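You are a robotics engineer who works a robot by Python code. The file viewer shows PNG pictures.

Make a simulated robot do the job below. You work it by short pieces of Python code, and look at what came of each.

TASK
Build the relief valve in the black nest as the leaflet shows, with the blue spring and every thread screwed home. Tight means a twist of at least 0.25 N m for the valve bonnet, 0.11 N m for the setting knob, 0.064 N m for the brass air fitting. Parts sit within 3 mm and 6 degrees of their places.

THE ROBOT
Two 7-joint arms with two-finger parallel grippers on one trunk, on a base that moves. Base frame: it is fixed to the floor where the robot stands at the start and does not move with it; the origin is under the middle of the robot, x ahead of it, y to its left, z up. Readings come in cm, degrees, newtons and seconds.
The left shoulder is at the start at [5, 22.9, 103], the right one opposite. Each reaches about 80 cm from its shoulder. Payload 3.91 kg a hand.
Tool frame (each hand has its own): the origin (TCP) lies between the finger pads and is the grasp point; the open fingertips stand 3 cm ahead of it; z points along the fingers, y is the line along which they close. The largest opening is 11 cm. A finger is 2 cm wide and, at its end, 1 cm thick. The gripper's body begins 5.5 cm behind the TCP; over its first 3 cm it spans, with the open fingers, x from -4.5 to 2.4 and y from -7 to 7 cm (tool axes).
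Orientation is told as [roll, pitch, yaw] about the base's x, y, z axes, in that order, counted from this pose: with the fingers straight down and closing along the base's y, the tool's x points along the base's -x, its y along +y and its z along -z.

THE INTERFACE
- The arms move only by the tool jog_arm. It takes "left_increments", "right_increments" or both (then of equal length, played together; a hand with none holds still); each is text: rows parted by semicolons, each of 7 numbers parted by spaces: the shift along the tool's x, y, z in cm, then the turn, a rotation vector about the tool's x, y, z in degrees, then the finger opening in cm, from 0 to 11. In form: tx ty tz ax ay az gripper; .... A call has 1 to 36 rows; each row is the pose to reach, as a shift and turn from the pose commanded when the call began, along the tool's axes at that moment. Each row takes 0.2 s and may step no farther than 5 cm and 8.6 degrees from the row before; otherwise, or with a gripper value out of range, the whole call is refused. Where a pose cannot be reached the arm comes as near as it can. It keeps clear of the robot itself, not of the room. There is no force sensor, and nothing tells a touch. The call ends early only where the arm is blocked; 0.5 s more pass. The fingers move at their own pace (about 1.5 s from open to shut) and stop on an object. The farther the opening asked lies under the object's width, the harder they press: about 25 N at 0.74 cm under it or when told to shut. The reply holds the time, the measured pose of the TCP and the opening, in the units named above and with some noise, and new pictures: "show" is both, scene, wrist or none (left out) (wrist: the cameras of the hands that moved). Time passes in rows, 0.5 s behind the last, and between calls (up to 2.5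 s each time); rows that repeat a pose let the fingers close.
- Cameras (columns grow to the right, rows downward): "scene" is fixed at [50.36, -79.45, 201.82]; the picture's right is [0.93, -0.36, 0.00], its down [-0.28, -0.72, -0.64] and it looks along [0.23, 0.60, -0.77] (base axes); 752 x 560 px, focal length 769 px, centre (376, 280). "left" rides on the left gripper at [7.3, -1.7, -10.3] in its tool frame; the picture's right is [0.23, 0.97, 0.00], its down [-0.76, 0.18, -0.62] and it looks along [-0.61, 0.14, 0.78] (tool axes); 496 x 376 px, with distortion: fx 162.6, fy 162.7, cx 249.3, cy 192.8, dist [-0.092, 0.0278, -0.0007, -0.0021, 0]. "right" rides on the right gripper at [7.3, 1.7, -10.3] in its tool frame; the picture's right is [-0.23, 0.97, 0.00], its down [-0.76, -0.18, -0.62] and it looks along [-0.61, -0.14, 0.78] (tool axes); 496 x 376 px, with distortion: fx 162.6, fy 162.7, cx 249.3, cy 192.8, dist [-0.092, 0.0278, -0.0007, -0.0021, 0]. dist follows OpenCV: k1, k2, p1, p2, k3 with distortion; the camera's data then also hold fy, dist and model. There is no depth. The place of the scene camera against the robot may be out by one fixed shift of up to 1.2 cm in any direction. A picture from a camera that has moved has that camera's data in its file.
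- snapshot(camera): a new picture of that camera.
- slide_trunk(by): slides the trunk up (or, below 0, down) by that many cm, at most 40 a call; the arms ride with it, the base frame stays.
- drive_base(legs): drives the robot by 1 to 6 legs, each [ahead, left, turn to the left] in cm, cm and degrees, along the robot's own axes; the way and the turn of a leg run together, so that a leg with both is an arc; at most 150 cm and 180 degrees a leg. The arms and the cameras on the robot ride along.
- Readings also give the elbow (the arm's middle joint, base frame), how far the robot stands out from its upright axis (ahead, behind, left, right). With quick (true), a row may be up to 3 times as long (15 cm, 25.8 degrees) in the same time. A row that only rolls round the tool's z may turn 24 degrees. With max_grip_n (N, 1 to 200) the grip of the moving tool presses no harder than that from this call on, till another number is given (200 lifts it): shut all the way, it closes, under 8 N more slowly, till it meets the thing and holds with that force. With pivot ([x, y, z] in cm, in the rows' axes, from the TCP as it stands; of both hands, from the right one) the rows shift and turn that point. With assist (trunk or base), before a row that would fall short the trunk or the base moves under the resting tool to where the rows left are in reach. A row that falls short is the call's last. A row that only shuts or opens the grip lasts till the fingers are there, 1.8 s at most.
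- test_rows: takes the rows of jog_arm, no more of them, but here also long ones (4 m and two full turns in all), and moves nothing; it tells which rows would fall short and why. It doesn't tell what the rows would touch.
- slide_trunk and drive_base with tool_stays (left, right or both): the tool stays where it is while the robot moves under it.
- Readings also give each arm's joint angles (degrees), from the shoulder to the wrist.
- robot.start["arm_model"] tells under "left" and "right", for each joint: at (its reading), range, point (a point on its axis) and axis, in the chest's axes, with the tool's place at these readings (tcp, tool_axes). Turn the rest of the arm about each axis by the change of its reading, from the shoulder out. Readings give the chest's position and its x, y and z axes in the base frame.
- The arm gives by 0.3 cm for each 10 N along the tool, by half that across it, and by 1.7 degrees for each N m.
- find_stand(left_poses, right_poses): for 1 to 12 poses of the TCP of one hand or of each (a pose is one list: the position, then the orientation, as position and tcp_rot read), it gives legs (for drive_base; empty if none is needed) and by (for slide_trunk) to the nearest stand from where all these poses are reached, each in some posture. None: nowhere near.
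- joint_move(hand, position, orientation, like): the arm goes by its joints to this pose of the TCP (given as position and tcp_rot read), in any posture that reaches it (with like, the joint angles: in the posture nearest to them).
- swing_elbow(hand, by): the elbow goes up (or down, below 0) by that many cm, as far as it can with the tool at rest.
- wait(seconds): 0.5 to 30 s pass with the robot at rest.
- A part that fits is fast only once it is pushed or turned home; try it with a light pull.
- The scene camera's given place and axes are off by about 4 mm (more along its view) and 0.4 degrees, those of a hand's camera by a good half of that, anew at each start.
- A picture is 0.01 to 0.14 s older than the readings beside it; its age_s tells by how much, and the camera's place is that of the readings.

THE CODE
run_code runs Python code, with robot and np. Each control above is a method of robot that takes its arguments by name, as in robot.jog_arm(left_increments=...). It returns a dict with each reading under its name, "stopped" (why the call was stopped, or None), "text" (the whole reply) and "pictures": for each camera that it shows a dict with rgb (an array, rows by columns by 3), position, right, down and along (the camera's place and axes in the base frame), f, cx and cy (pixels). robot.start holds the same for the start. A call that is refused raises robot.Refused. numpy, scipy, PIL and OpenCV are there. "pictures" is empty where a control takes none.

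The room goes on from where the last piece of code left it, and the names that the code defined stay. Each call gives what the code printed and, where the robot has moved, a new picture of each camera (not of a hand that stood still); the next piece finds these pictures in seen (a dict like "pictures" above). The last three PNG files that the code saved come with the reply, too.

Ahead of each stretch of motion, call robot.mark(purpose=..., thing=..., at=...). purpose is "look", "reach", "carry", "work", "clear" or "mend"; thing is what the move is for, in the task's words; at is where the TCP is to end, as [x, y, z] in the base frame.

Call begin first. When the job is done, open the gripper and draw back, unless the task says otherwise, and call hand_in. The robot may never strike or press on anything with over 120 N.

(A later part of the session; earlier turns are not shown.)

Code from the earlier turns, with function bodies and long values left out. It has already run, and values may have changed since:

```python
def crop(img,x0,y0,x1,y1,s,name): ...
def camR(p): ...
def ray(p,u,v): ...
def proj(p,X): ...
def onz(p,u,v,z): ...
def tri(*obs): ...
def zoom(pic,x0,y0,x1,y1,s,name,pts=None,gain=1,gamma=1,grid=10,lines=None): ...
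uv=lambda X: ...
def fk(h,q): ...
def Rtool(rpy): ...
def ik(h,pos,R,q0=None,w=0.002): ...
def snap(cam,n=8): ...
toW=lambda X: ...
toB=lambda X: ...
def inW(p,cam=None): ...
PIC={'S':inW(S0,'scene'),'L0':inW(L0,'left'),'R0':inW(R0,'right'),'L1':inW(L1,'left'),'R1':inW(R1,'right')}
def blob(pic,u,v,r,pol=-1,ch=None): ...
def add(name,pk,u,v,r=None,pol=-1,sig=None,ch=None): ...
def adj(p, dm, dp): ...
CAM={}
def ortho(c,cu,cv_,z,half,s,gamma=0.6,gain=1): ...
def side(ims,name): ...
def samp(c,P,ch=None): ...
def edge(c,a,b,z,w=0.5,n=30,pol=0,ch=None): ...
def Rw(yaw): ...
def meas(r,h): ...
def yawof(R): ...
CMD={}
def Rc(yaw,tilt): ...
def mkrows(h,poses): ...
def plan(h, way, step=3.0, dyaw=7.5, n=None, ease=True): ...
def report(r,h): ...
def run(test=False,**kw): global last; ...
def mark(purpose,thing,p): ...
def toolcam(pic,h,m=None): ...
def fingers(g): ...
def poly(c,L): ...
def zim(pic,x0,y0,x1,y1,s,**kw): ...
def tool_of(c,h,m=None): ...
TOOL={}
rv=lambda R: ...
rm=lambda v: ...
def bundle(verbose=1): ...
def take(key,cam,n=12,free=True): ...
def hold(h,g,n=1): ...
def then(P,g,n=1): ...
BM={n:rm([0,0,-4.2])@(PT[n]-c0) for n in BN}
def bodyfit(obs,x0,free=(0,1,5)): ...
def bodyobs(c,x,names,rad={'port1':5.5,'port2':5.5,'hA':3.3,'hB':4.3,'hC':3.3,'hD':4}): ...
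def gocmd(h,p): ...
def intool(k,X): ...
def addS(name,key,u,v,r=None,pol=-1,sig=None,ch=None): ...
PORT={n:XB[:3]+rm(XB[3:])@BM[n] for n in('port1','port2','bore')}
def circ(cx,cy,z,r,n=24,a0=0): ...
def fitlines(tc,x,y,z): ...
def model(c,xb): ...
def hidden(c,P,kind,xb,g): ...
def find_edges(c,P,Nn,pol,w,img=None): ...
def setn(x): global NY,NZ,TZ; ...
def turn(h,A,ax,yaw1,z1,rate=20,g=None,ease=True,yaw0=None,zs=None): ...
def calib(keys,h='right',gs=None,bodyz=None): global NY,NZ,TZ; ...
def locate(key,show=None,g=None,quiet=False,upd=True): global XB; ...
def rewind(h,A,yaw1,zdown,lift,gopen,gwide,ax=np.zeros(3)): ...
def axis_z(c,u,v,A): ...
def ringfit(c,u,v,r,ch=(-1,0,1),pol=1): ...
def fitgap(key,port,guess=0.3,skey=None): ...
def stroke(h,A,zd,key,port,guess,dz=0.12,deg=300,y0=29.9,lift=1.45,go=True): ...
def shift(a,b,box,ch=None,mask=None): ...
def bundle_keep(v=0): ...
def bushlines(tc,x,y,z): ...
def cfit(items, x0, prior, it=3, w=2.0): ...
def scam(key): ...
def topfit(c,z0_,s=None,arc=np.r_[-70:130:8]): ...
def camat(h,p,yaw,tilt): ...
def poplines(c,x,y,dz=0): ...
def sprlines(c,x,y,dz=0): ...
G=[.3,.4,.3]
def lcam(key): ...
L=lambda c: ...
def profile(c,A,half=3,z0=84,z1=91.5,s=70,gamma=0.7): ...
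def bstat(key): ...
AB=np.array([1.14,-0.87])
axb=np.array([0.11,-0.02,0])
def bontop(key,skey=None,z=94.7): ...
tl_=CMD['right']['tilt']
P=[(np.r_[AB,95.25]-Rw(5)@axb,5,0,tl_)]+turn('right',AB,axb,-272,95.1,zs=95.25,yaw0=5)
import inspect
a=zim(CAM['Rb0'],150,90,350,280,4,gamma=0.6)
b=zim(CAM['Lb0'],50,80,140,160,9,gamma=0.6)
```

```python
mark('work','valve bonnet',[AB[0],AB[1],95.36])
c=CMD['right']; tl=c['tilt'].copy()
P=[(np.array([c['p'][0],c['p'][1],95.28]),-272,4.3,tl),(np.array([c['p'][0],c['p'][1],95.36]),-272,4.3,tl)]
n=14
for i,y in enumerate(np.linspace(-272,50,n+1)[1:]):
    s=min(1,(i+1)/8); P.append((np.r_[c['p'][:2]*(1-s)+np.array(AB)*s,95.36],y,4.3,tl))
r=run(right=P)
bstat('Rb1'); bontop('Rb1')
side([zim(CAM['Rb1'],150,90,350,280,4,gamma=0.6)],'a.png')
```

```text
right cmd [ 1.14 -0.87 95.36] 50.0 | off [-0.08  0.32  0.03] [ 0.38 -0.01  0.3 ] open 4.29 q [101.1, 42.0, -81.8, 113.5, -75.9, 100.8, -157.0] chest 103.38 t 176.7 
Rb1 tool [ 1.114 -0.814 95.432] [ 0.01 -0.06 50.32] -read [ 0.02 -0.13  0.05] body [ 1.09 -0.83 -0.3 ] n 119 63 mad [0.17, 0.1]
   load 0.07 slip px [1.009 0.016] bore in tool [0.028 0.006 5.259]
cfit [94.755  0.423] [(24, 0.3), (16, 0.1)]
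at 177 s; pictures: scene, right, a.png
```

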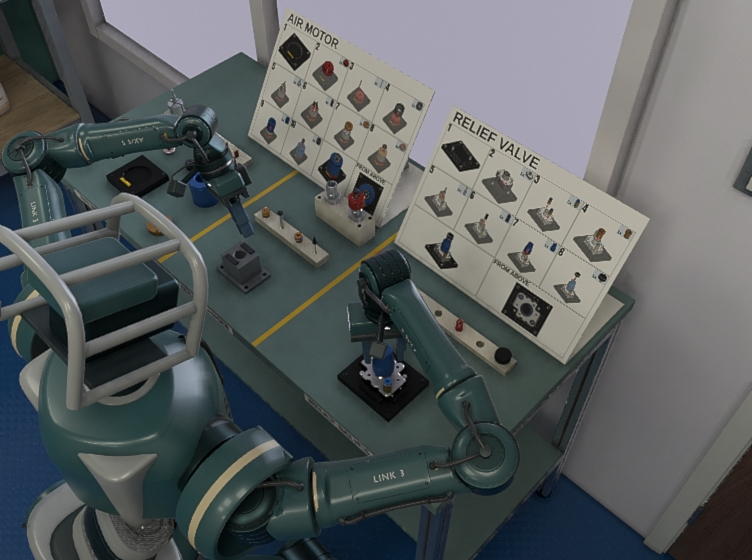

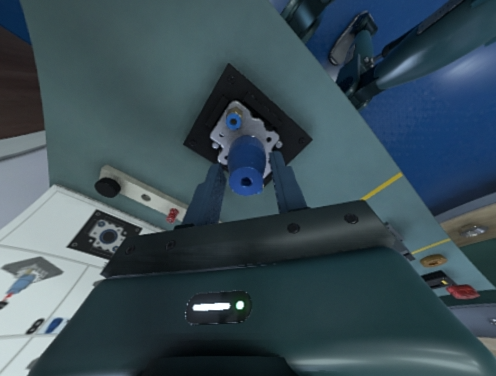

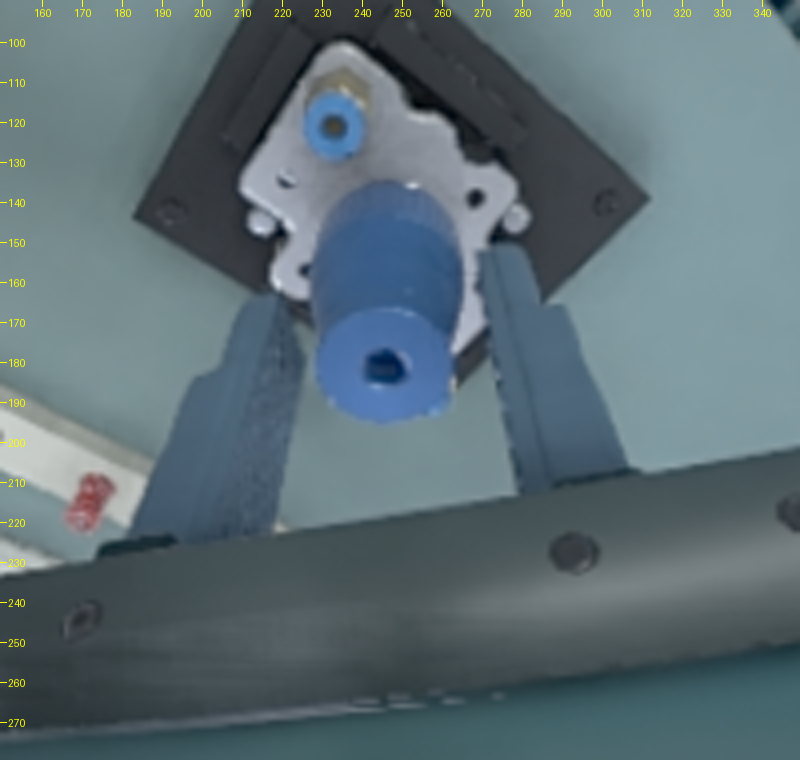

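```python
mark('work','valve bonnet',[AB[0],AB[1],95.2])
axb=np.zeros(3)
P=hold('right',0,1)
CMDg=CMD['right']['g']
P+=turn('right',AB,axb,-272,95.22,rate=22,g=0)
r=run(right=P,max_grip_n=18)
bstat('Rb2'); bontop('Rb2')
side([zim(CAM['Rb2'],150,90,350,280,4,gamma=0.6)],'a.png')
```

```text
right cmd [ 1.14 -0.87 95.22] -272.0 | off [-0.1   0.08  0.2 ] [ 0.09 -0.14 -0.2 ] open 3.35 q [129.8, 38.5, -115.6, 113.6, -61.8, 80.0, 157.6] chest 103.11 t 181.0 
Rb2 tool [ 1.1   -0.829 95.334] [-0.25  0.25 87.85] -read [-0.01 -0.08 -0.  ] body [ 1.13 -0.86 -0.13] n 108 64 mad [0.16, 0.1]
   load 0.11 slip px [0.446 0.162] bore in tool [ 0.006 -0.007  5.161]
cfit [94.612  0.472] [(24, 0.21), (14, 0.2)]
at 181 s; pictures: scene, right, a.png
```

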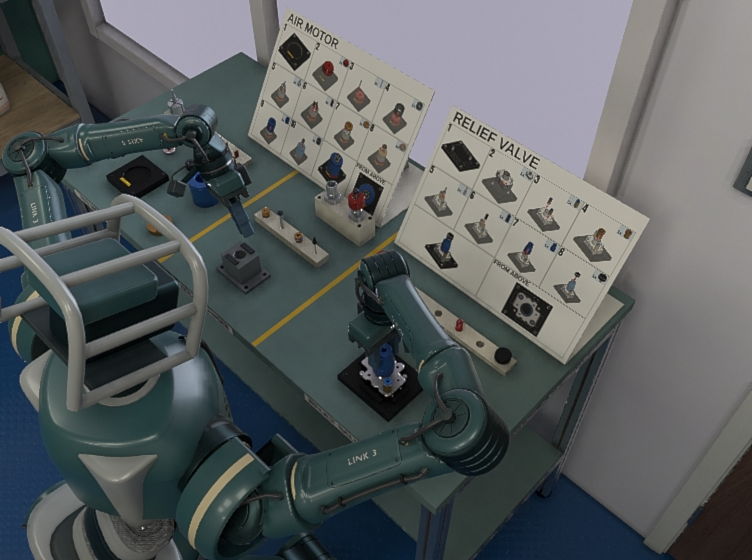

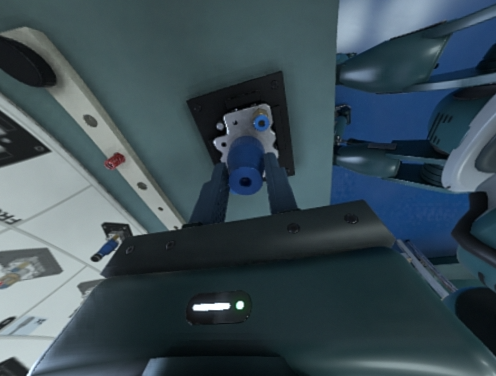

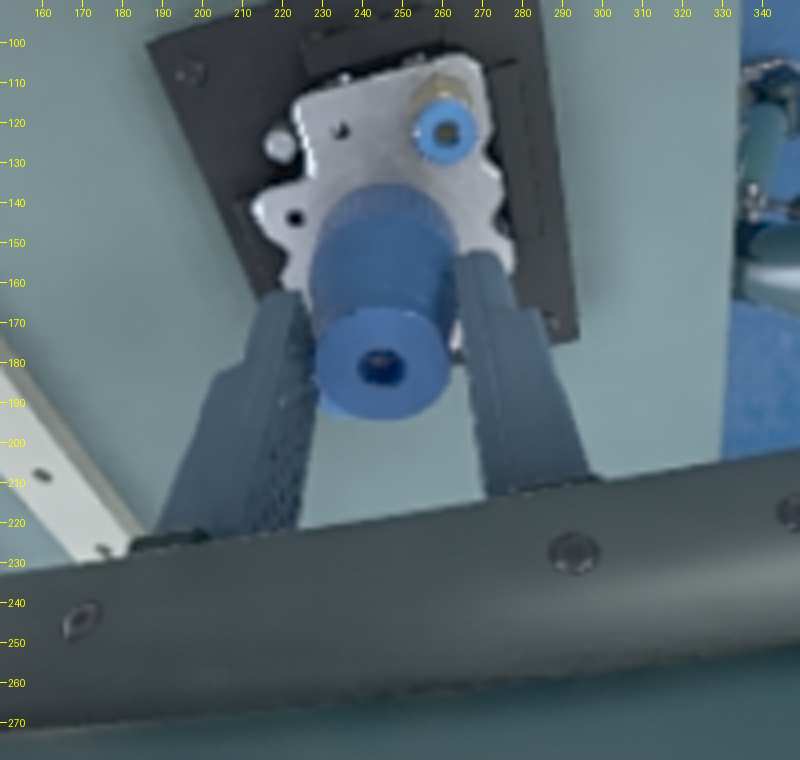

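```python
BH=[('Rb2',94.61)]
def bstroke(key,z0,dz=0.13,grip=18,y0=52,y1=-274):
    mark('work','valve bonnet',[AB[0],AB[1],z0-dz])
    c=CMD['right']; tl=c['tilt'].copy(); ya=c['yaw']
    P=[(c['p'].copy(),ya,4.3,tl)]
    n=int(np.ceil(abs(y0-ya)/23.6))
    for i,y in enumerate(np.linspace(ya,y0,n+1)[1:]):
        s=min(1,(i+1)/8); P.append((c['p']*(1-s)+np.r_[AB,z0]*s,y,4.3,tl))
    P.append((np.r_[AB,z0],y0,0,tl))
    P+=turn('right',AB,np.zeros(3),y1,z0-dz,rate=22,g=0,yaw0=y0,zs=z0)
    r=run(right=P,max_grip_n=grip)
    bstat(key); h=bontop(key,z=BH[-1][1]-0.1); BH.append((key,h))
    lag=(yawof(TOOL[key][1])[2]-y1+180)%360-180
    print('top',round(h,3),'lag',round(lag,2)); return h,lag
bstroke('Rb3',95.15)
take('Lb3','left')
side([zim(CAM['Rb3'],150,90,350,280,4,gamma=0.6),zim(CAM['Lb3'],50,80,140,160,9,gamma=0.6)],'a.png')
```

```text
right cmd [ 1.14 -0.87 95.02] -274.0 | off [-0.1   0.13  0.12] [ 0.31  0.15 -0.1 ] open 3.37 q [128.7, 39.0, -114.4, 113.5, -62.2, 80.7, 159.8] chest 103.0 t 188.8 
Rb3 tool [ 1.118 -0.846 95.164] [ 0.    0.06 85.92] -read [ 0.04 -0.05  0.06] body [ 1.13 -0.88 -0.23] n 110 63 mad [0.19, 0.11]
   load 0.14 slip px [0.647 0.254] bore in tool [ 0.03  -0.019  4.99 ]
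cfit [94.487  0.463] [(24, 0.19), (14, 0.11)]
top 94.487 lag -0.08
at 189 s; pictures: scene, a.png
```

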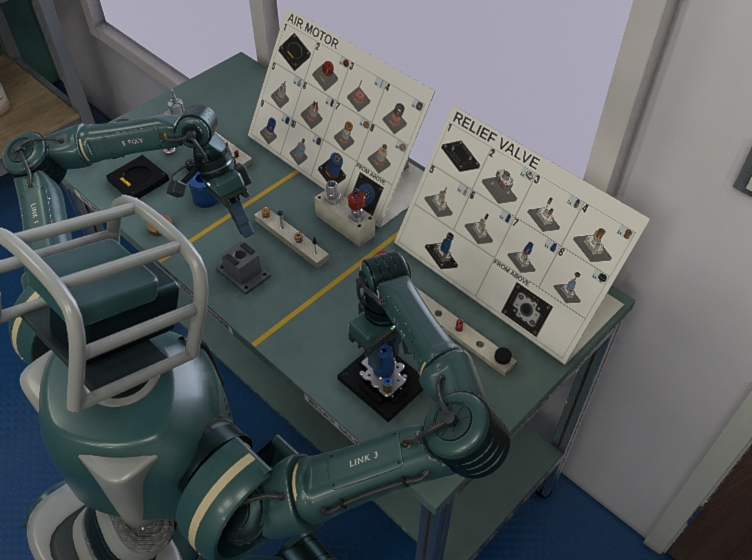

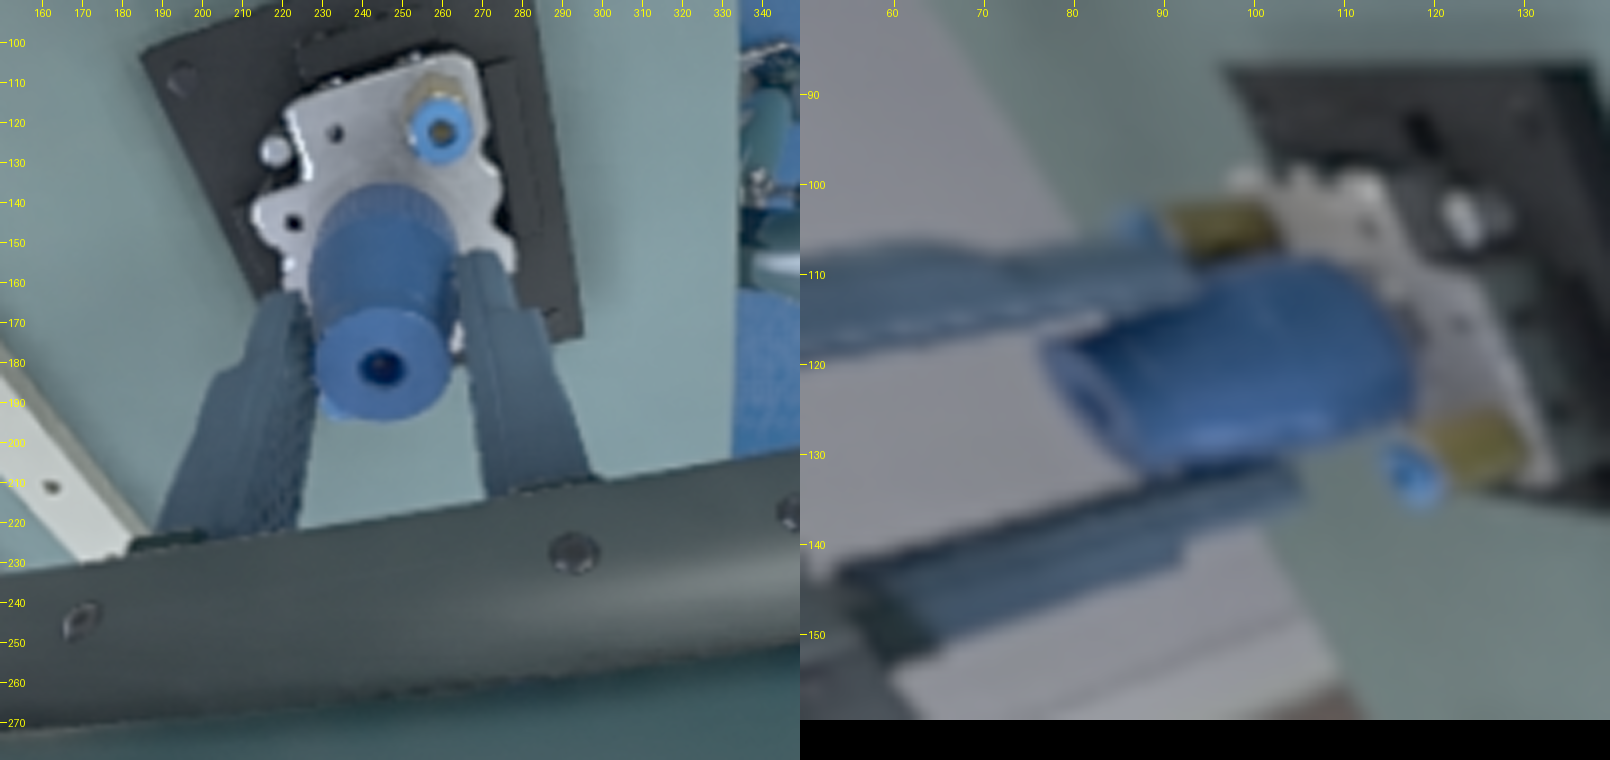

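```python
bstroke('Rb4',95.03,dz=0.135)
take('Lb4','left')
side([zim(CAM['Rb4'],150,90,350,280,4,gamma=0.6),zim(CAM['Lb4'],50,80,140,160,9,gamma=0.6)],'a.png')
```

```text
right cmd [ 1.14 -0.87 94.9 ] -274.0 | off [-0.15  0.16  0.3 ] [0.01 0.17 0.3 ] open 3.4 q [128.7, 38.7, -114.5, 113.5, -62.2, 80.8, 159.5] chest 103.0 t 196.6 
Rb4 tool [ 1.091 -0.829 95.214] [ 0.05  0.32 86.3 ] -read [ 0.05 -0.08  0.03] body [ 1.1  -0.87 -0.8 ] n 113 63 mad [0.15, 0.1]
   load 0.32 slip px [ 0.752 -0.4  ] bore in tool [ 0.012 -0.012  5.04 ]
cfit [94.435  0.473] [(24, 0.13), (13, 0.19)]
top 94.435 lag 0.3
at 197 s; pictures: scene, a.png
```

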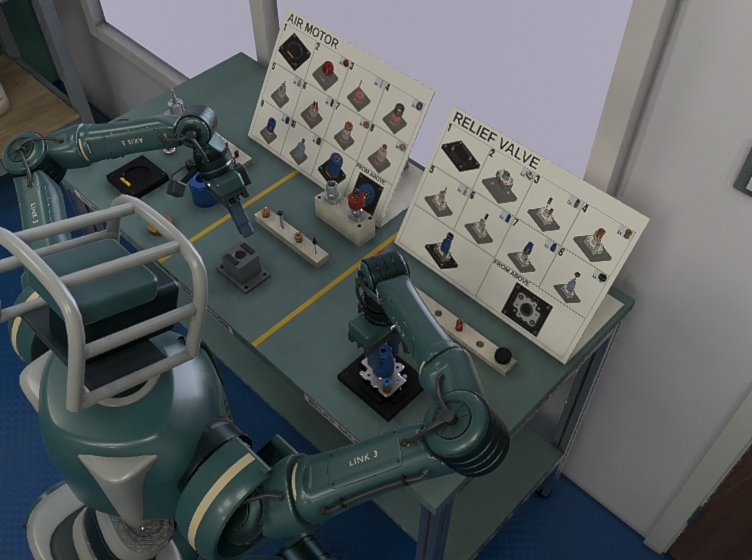

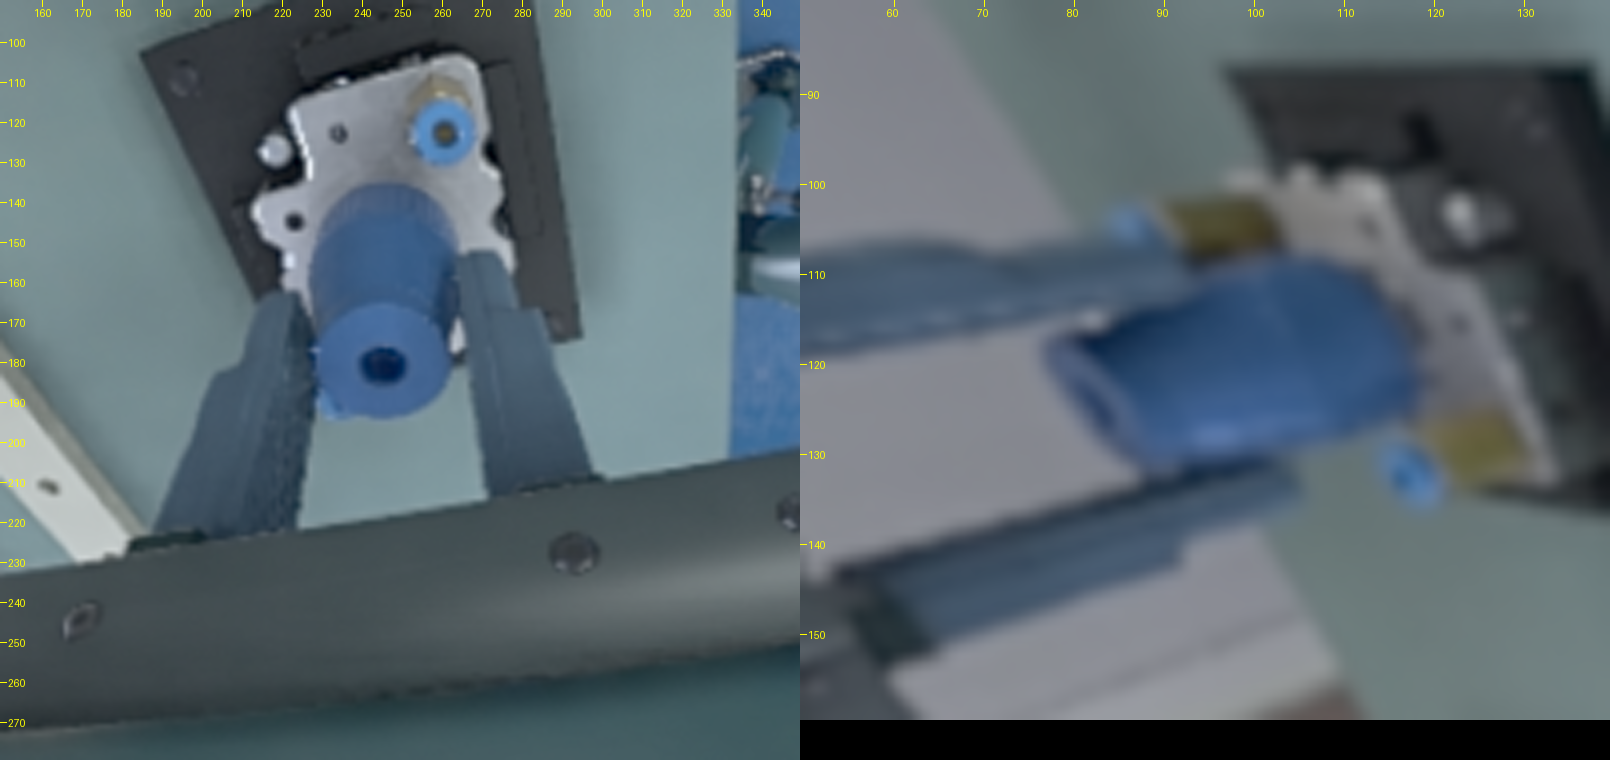

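```python
ZK=92.45
mark('work','valve bonnet',[AB[0],AB[1],ZK])
c=CMD['right']; tl=c['tilt'].copy()
P=[(np.r_[AB,95.1],-274,5.0,tl)]
for y in np.linspace(-274,-150,7)[1:]: P.append((np.r_[AB,95.1],y,5.0,tl))
for y,s in zip([-142,-134,-126,-118,-112,-110],[.1,.33,.6,.84,.97,1]): P.append((np.r_[AB,95.1+s*(ZK-95.1)],y,5.0,tl))
r=run(right=P)
bstat('Rb5'); print('lag',(yawof(TOOL['Rb5'][1])[2]+110+180)%360-180)
take('Lb5','left')
side([zim(CAM['Rb5'],150,90,350,280,4,gamma=0.6),zim(CAM['Lb5'],50,80,140,160,9,gamma=0.6)],'a.png')
```

```text
right cmd [ 1.14 -0.87 92.45] -110.0 | off [ 0.05 -0.01 -0.12] [ 0.1 -0.2  0.1] open 4.96 q [110.1, 42.6, -97.6, 115.3, -74.3, 89.5, 1.4] chest 103.17 t 199.4 
Rb5 tool [ 1.252 -0.826 92.42 ] [   0.31   -0.12 -109.9 ] -read [0.04 0.06 0.04] body [ 1.15 -0.81 -0.62] n 103 58 mad [0.24, 0.1]
   load -0.03 slip px [-12.275  -0.898] bore in tool [-0.017 -0.116  2.246]
lag 0.10169133493309346
at 199 s; pictures: scene, right, a.png
```

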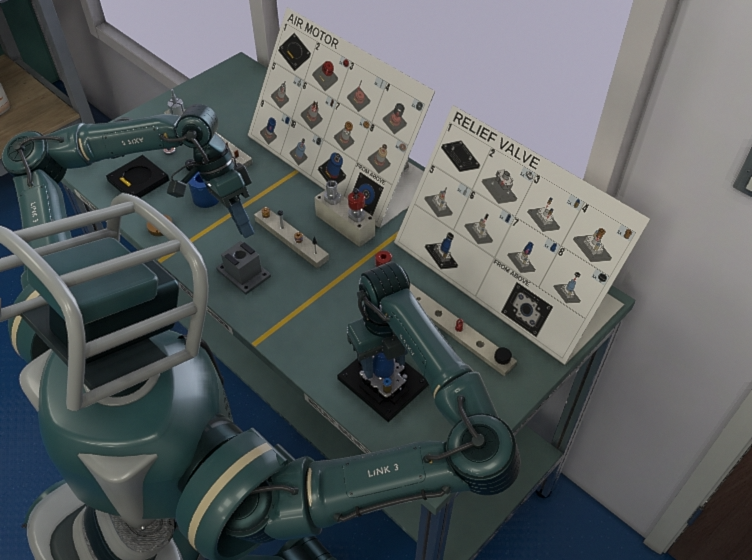

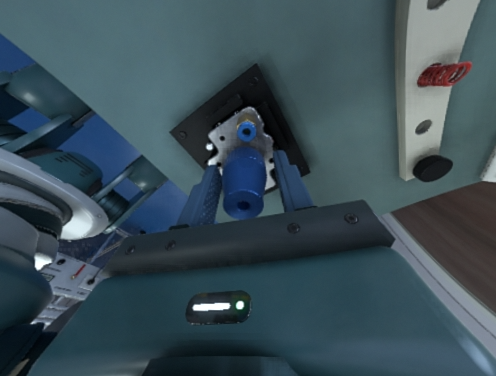

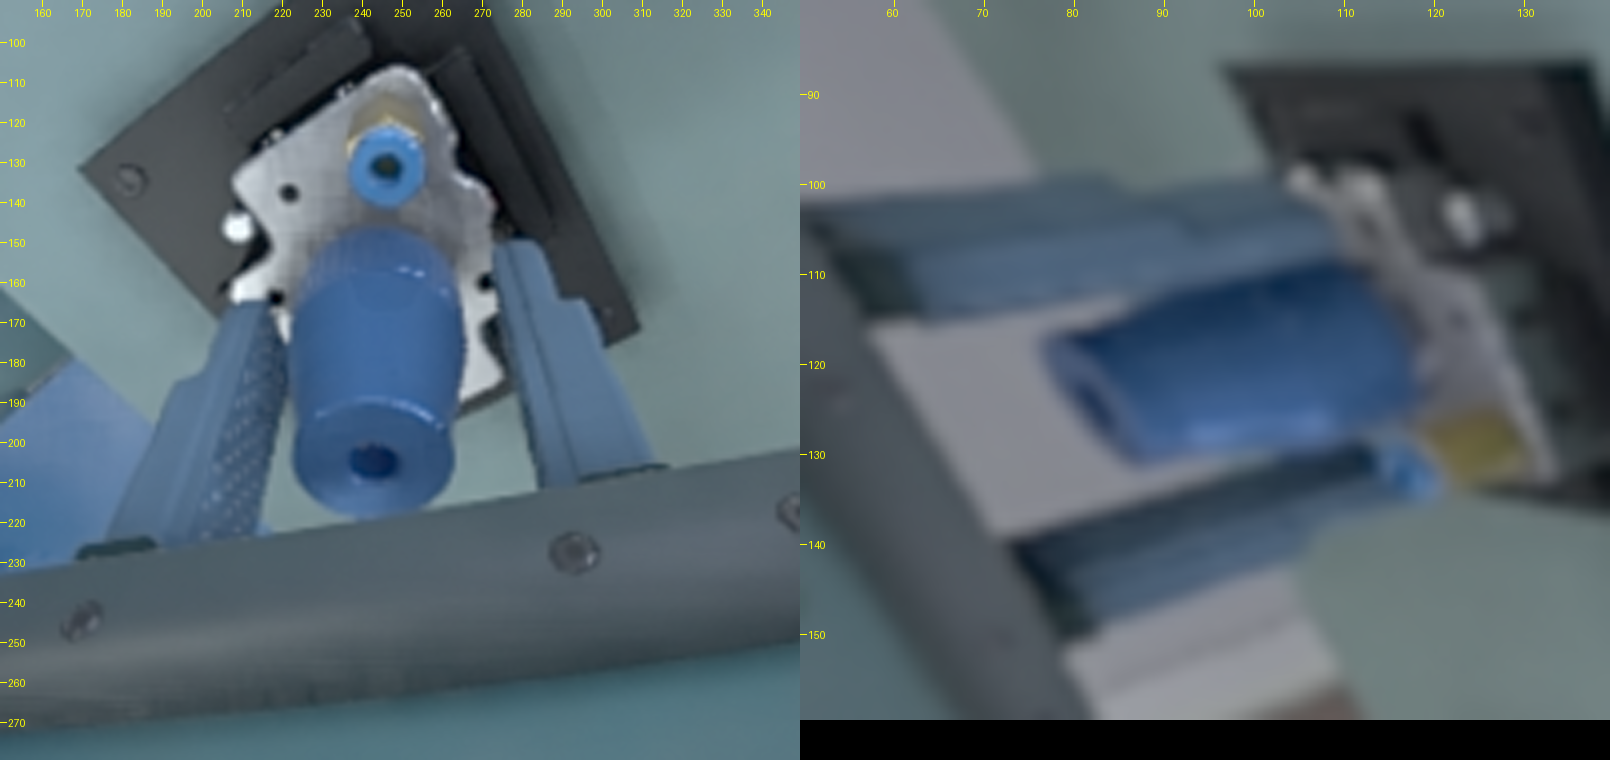

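```python
mark('work','valve bonnet',[AB[0]-0.05,AB[1],ZK])
AK=np.array([AB[0]-0.05,AB[1]])
tl=CMD['right']['tilt'].copy()
P=[(np.r_[AK,ZK],-110,3.9,tl),(np.r_[AK,ZK],-110,0,tl)]
for y in (-113,-119,-126,-133,-140,-146,-150): P.append((np.r_[AK,ZK-0.02],y,0,tl))
r=run(right=P,max_grip_n=200)
bstat('Rb6'); print('lag',(yawof(TOOL['Rb6'][1])[2]+150+180)%360-180)
take('Lb6','left')
side([zim(CAM['Rb6'],150,90,350,280,4,gamma=0.6),zim(CAM['Lb6'],50,80,140,160,9,gamma=0.6)],'a.png')
```

```text
right cmd [ 1.09 -0.87 92.43] -150.0 | off [-0.1   0.13 -0.03] [0.15 0.31 0.6 ] open 3.66 q [113.3, 42.0, -101.0, 114.9, -72.2, 87.6, 40.0] chest 102.9 t 202.0 
Rb6 tool [ 1.188 -0.768 92.414] [  -0.01   -0.31 -149.33] -read [ 0.07 -0.01  0.  ] body [ 1.11 -0.83 -0.95] n 86 42 mad [0.25, 0.1]
   load -0.02 slip px [-9.146  2.94 ] bore in tool [-0.082  0.011  2.241]
lag 0.6736478123745542
at 202 s; pictures: scene, right, a.png
```

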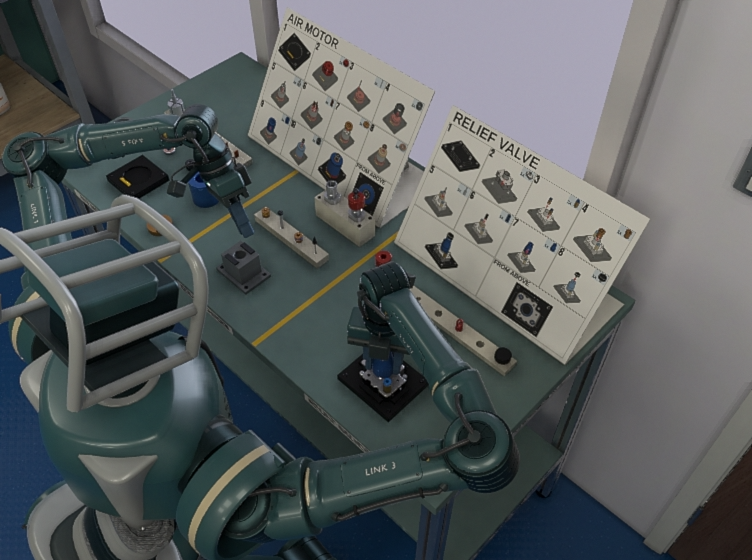

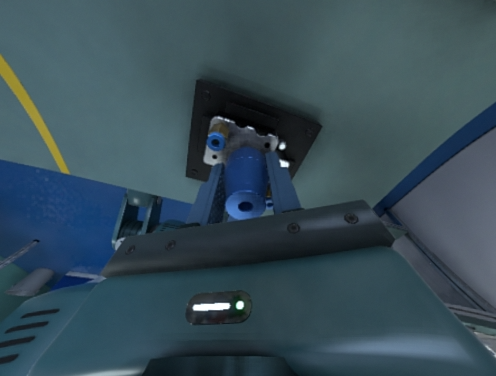

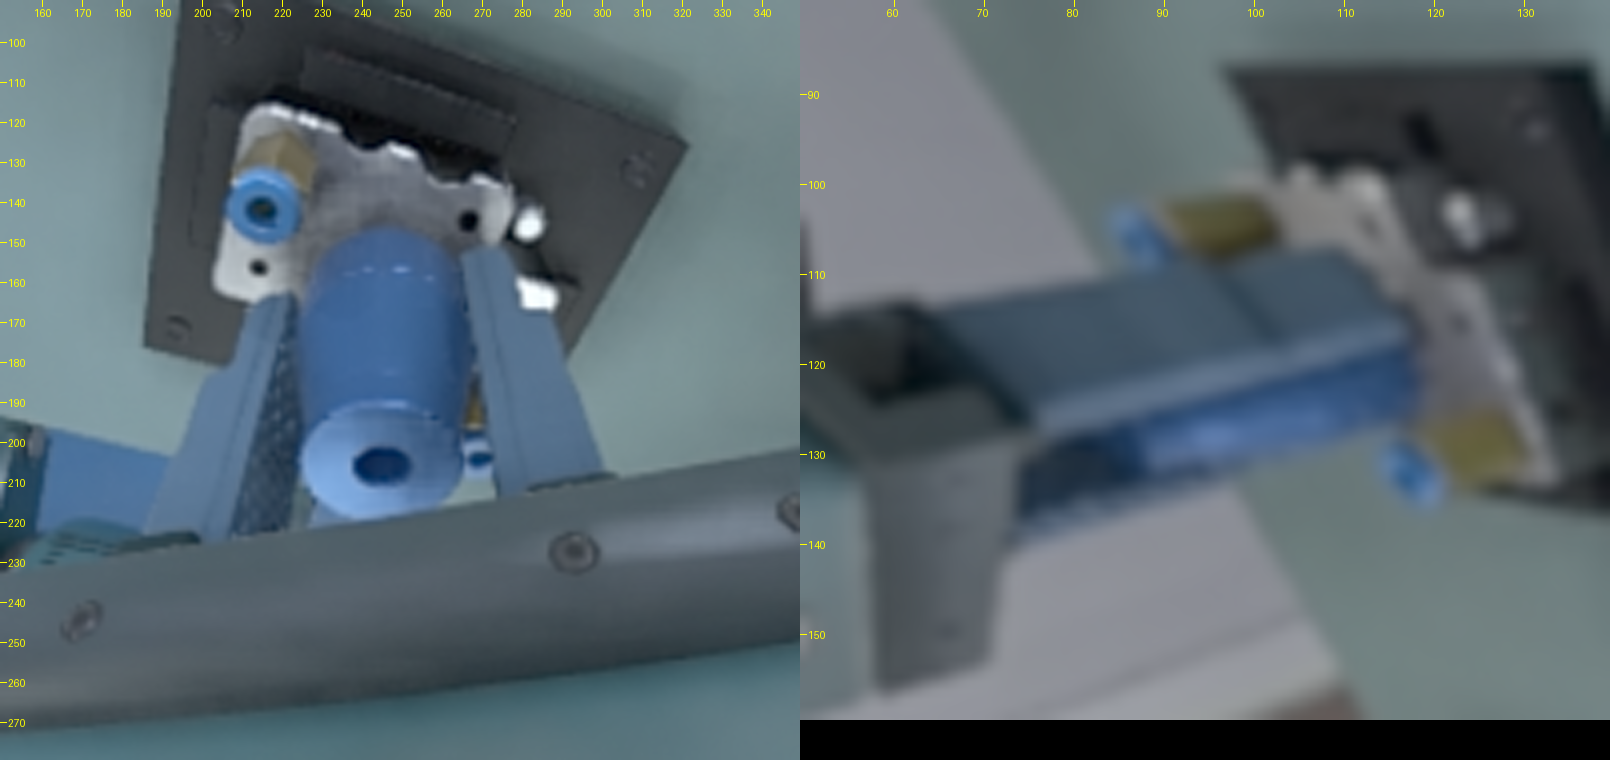

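```python
print(list(PIC.keys()))
print(BM)
for k in PIC:
    c=CAM.get(k,PIC[k])
    p=proj(c,np.array([[18.5,-13.45,87.5]]))[0]
    d=np.array([18.5,-13.45,87.5])-c['position']
    if d@c['along']>0 and 0<p[0]<c['rgb'].shape[1] and 0<p[1]<c['rgb'].shape[0]:
        print(k,p.round(0),round(np.linalg.norm(d),1),'elev',round(np.degrees(np.arcsin(-d[2]/np.linalg.norm(d)))),end=' | ')
take('S9','scene',n=24)
side([zim(CAM['S9'],545,262,595,312,14,gamma=0.9),zim(CAM['S9'],498,235,548,285,14,gamma=0.9)],'a.png')
side([zim(CAM['S9'],410,228,470,282,14,gamma=0.9),zim(CAM['S9'],480,335,530,385,14,gamma=0.6)],'b.png')
```

```text
['S', 'L0', 'R0', 'L1', 'R1', 'R2', 'R3', 'R4', 'L2', 'S2', 'R5', 'R6', 'R7', 'R8', 'S3', 'R9', 'S4', 'R10', 'S5', 'R11', 'R12', 'R13', 'S6', 'L3', 'R14', 'S7', 'R15', 'S8', 'R16', 'S9', 'R17', 'S10', 'R18', 'S11', 'R19', 'S12', 'R20', 'S13', 'R21', 'R22', 'R23', 'R24', 'SR24', 'R24e', 'R25', 'SR25', 'R25e', 'R26', 'R26o', 'R27', 'R28', 'R29', 'S29', 'R30', 'R31', 'R32', 'R33', 'SR33', 'R33e', 'R34', 'SR34', 'R34e', 'R35', 'SR35', 'R35e', 'R36', 'R37', 'SR37', 'R38', 'L4', 'L5', 'R39', 'S39', 'L6', 'L7', 'SL7', 'L8', 'S40', 'R40', 'L9', 'S41', 'L10', 'S42', 'L11', 'S43', 'L12', 'S44', 'L13', 'R41', 'L14', 'S45', 'R42', 'R43', 'S46', 'L15', 'R44', 'S47', 'R45', 'R46', 'S48', 'L16', 'R47', 'S49', 'L17', 'R48', 'R49', 'S50', 'L18', 'R50', 'R51', 'S51', 'L19', 'R52', 'S52', 'L20', 'R53', 'S53', 'L21', 'R54', 'R55', 'L22', 'S55', 'R56', 'L23', 'S56', 'R570', 'R571', 'R572', 'R573', 'R58', 'L24', 'S58', 'R59', 'Rb0', 'Lb0', 'Rb1', 'Rb2', 'Rb3', 'Lb3', 'Rb4', 'Lb4', 'Rb5', 'Lb5', 'Rb6', 'Lb6']
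{'port1': array([2.197, 3.098, 0.   ]), 'port2': array([-2.197, -3.098, -0.   ]), 'hA': array([-0.401,  3.106,  0.   ]), 'hB': array([-2.29 ,  1.205,  0.   ]), 'hC': array([ 0.401, -3.106, -0.   ]), 'hD': array([ 2.29 , -1.205, -0.   ]), 'bore': array([0.   , 0.   , 1.949])}
S [502. 354.] 138.6 elev 55 | L0 [151. 228.] 79.8 elev 32 | R0 [281. 263.] 77.2 elev 27 | L1 [ 83. 113.] 60.4 elev 45 | R1 [225. 192.] 45.0 elev 51 | R2 [268. 209.] 24.0 elev 45 | R3 [272. 242.] 19.9 elev 34 | R4 [201. 262.] 32.1 elev 27 | L2 [ 83. 114.] 60.5 elev 45 | S2 [502. 354.] 138.8 elev 55 | R5 [274. 217.] 22.9 elev 42 | R6 [275. 233.] 21.3 elev 36 | R7 [275. 226.] 21.7 elev 39 | R8 [203. 256.] 32.5 elev 28 | S3 [502. 354.] 138.5 elev 55 | R9 [202. 264.] 31.9 elev 26 | S4 [502. 354.] 138.6 elev 55 | R10 [ 92. 191.] 27.6 elev 33 | S5 [502. 354.] 138.5 elev 55 | R13 [121. 215.] 31.1 elev 32 | S6 [502. 354.] 138.6 elev 55 | L3 [ 83. 114.] 60.4 elev 44 | R14 [114. 221.] 30.3 elev 29 | S7 [502. 354.] 138.5 elev 55 | R15 [116. 221.] 30.3 elev 30 | S8 [502. 354.] 138.5 elev 55 | R16 [114. 222.] 30.3 elev 29 | S9 [502. 354.] 138.5 elev 55 | R17 [368. 231.] 30.1 elev 29 | S10 [502. 354.] 138.5 elev 55 | S11 [502. 354.] 138.5 elev 55 | S12 [502. 354.] 138.5 elev 55 | R20 [114. 224.] 30.2 elev 29 | S13 [502. 354.] 138.5 elev 55 | R21 [113. 223.] 30.1 elev 29 | R24 [114. 223.] 29.9 elev 29 | SR24 [502. 354.] 138.5 elev 55 | R25 [114. 224.] 30.0 elev 29 | SR25 [502. 354.] 138.5 elev 55 | R25e [445. 171.] 27.1 elev 32 | R29 [162. 244.] 31.9 elev 29 | S29 [502. 354.] 138.5 elev 55 | R30 [160. 246.] 31.8 elev 28 | R31 [159. 248.] 31.6 elev 27 | R33 [158. 248.] 31.6 elev 27 | SR33 [502. 354.] 138.5 elev 55 | R34 [158. 249.] 31.5 elev 27 | SR34 [502. 354.] 138.5 elev 55 | R35 [158. 249.] 31.6 elev 27 | SR35 [502.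 354.] 138.5 elev 55 | R37 [161. 251.] 31.6 elev 27 | SR37 [502. 354.] 138.5 elev 55 | R38 [351. 244.] 30.6 elev 28 | L4 [ 83. 114.] 60.5 elev 45 | R39 [293. 178.] 25.5 elev 54 | S39 [502. 354.] 138.5 elev 55 | SL7 [502. 354.] 138.5 elev 55 | L8 [101. 173.] 30.2 elev 38 | S40 [502. 354.] 138.5 elev 55 | R40 [293. 178.] 25.5 elev 54 | L9 [ 96. 172.] 29.7 elev 37 | S41 [502. 354.] 138.6 elev 55 | L10 [ 88. 179.] 28.8 elev 35 | S42 [502. 354.] 138.6 elev 55 | L11 [ 86. 179.] 28.6 elev 35 | S43 [502. 354.] 138.6 elev 55 | L12 [ 93. 174.] 29.3 elev 36 | S44 [502. 354.] 138.6 elev 55 | L13 [ 98. 170.] 30.1 elev 38 | R41 [130. 179.] 24.5 elev 41 | L14 [124. 172.] 62.8 elev 20 | S45 [502. 354.] 138.6 elev 55 | R42 [115. 191.] 22.8 elev 36 | R43 [207. 234.] 35.1 elev 36 | S46 [502. 354.] 138.6 elev 55 | L15 [124. 173.] 62.7 elev 20 | R44 [205. 243.] 33.8 elev 32 | S47 [502. 354.] 138.6 elev 55 | R45 [204. 247.] 33.4 elev 31 | R46 [204. 247.] 33.4 elev 31 | S48 [502. 354.] 138.6 elev 55 | L16 [124. 173.] 62.7 elev 20 | R47 [199. 169.] 17.7 elev 55 | S49 [502. 354.] 138.6 elev 55 | L17 [124. 173.] 62.7 elev 20 | R48 [193. 184.] 15.7 elev 50 | R49 [208. 232.] 35.4 elev 36 | S50 [502. 354.] 138.6 elev 55 | L18 [124. 173.] 62.7 elev 20 | R50 [206. 238.] 34.5 elev 34 | R51 [204. 245.] 33.6 elev 32 | S51 [502. 354.] 138.6 elev 55 | L19 [123. 173.] 62.7 elev 20 | R52 [205. 245.] 33.7 elev 32 | S52 [502. 354.] 138.6 elev 55 | L20 [124. 173.] 62.7 elev 20 | R53 [ 34. 209.] 41.7 elev 24 | S53 [502. 354.] 138.6 elev 55 | L21 [124. 173.] 62.7 elev 20 | R54 [  1. 227.] 40.4 elev 19 | R55 [ 19. 217.] 41.0 elev 21 | L22 [124. 173.] 62.7 elev 20 | S55 [502. 354.] 138.6 elev 55 | R56 [190. 228.] 34.8 elev 36 | L23 [124. 173.] 62.7 elev 20 | S56 [502. 354.] 138.6 elev 55 | R570 [188. 232.] 34.1 elev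 34 | R571 [186. 236.] 33.7 elev 33 | R572 [186. 238.] 33.4 elev 33 | R573 [186. 238.] 33.4 elev 32 | R58 [186. 238.] 33.4 elev 32 | L24 [124. 173.] 62.7 elev 20 | S58 [502. 354.] 138.6 elev 55 | R59 [15. 62.] 27.1 elev 41 | Rb0 [15. 62.] 27.1 elev 41 | Lb0 [124. 173.] 62.7 elev 20 | Rb1 [107. 189.] 30.8 elev 36 | Rb2 [20. 65.] 27.2 elev 41 | Rb3 [21. 75.] 27.2 elev 40 | Lb3 [124. 173.] 62.7 elev 20 | Rb4 [21. 74.] 27.2 elev 41 | Lb4 [124. 173.] 62.7 elev 20 | Rb5 [433. 169.] 27.2 elev 33 | Lb5 [123. 173.] 62.6 elev 19 | Lb6 [123. 173.] 62.6 elev 19 |
at 202 s; pictures: a.png, b.png
```

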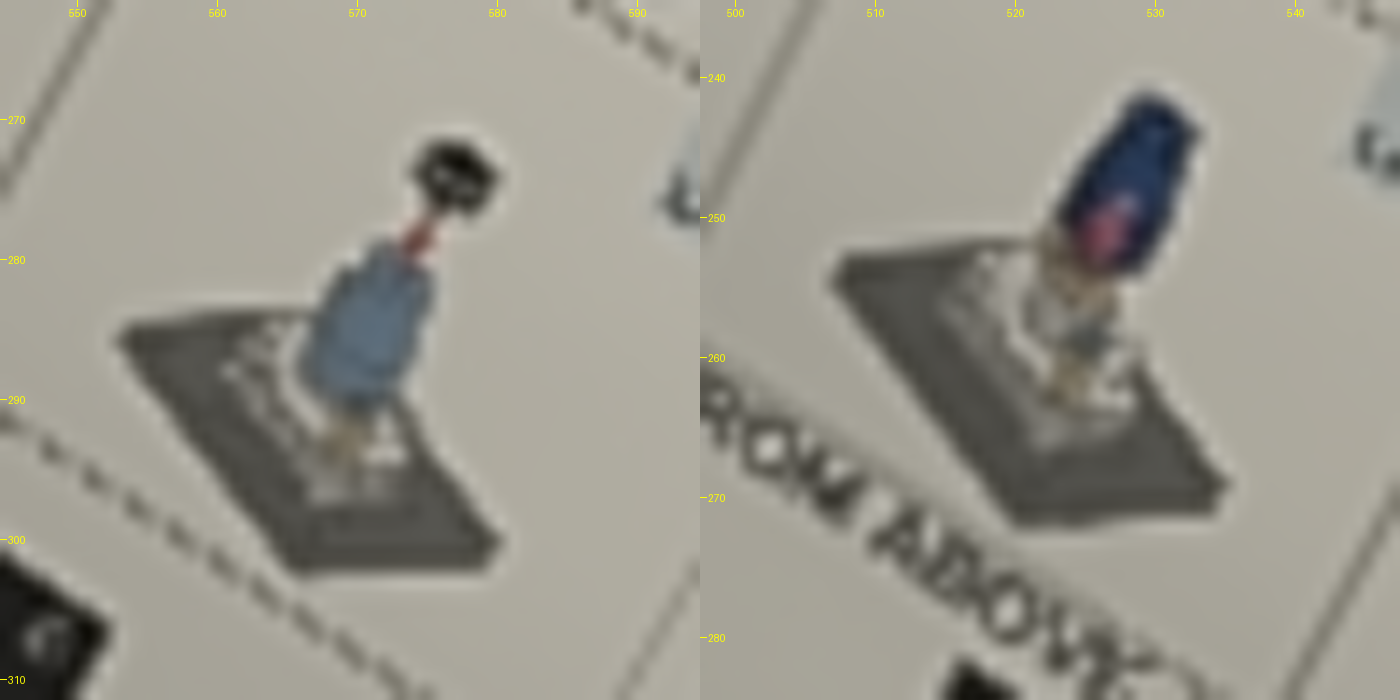

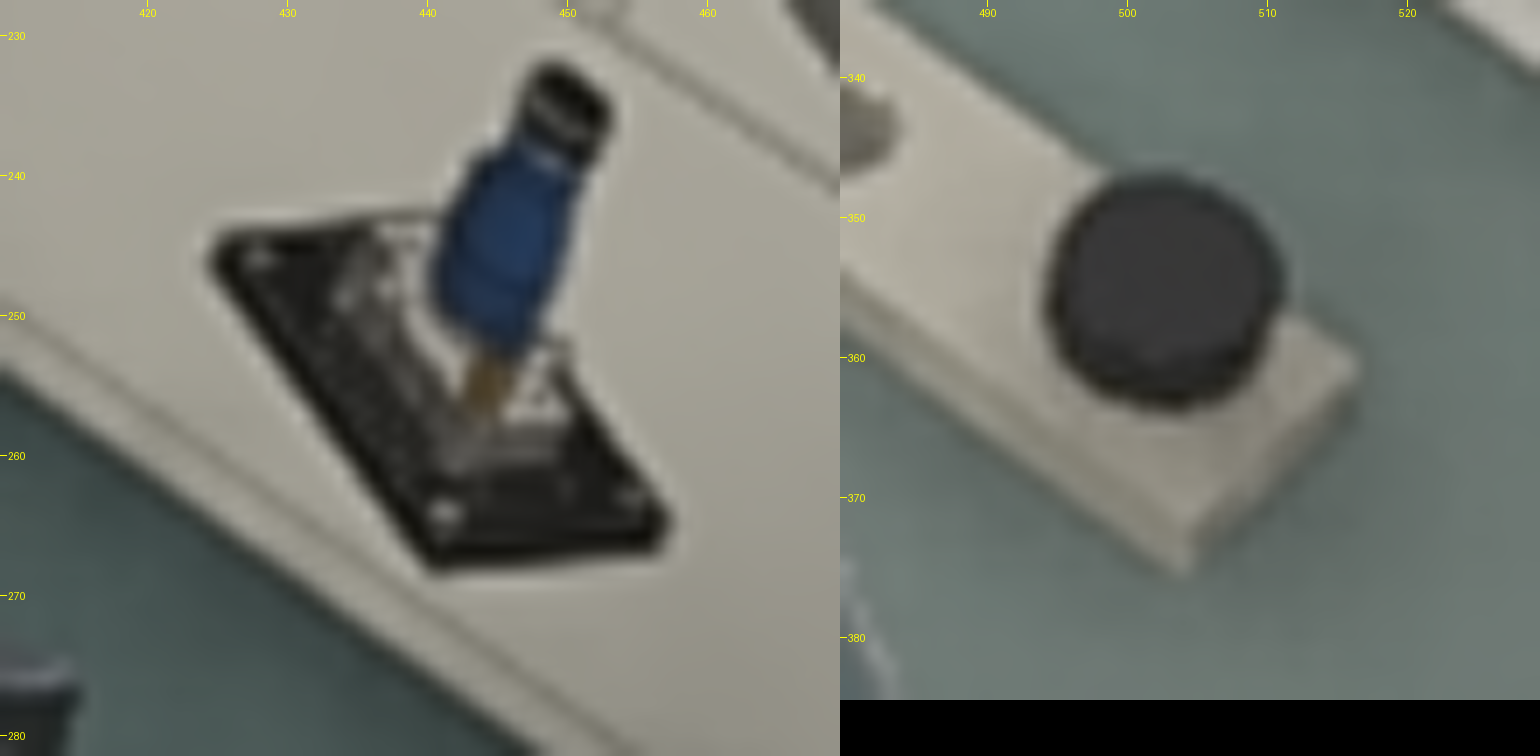

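```python
ims=[]
for k in ('R47','R48','R3','Rb5','R42','R39'):
    c=CAM.get(k,PIC[k]); p=proj(c,np.array([[18.5,-13.45,87.0]]))[0].astype(int)
    ims.append(zim(c,p[0]-26,p[1]-26,p[0]+26,p[1]+26,12,gamma=0.5))
side(ims[:3],'a.png'); side(ims[3:],'b.png')
ims=[]
for k in ('R8','R45','L11'):
    c=CAM.get(k,PIC[k]); p=proj(c,np.array([[1.1,-0.85,89.0]]))[0].astype(int)
    ims.append(zim(c,p[0]-50,p[1]-50,p[0]+50,p[1]+50,6,gamma=0.8))
side(ims,'c.png')
```

```text
at 202 s; pictures: a.png, b.png, c.png
```

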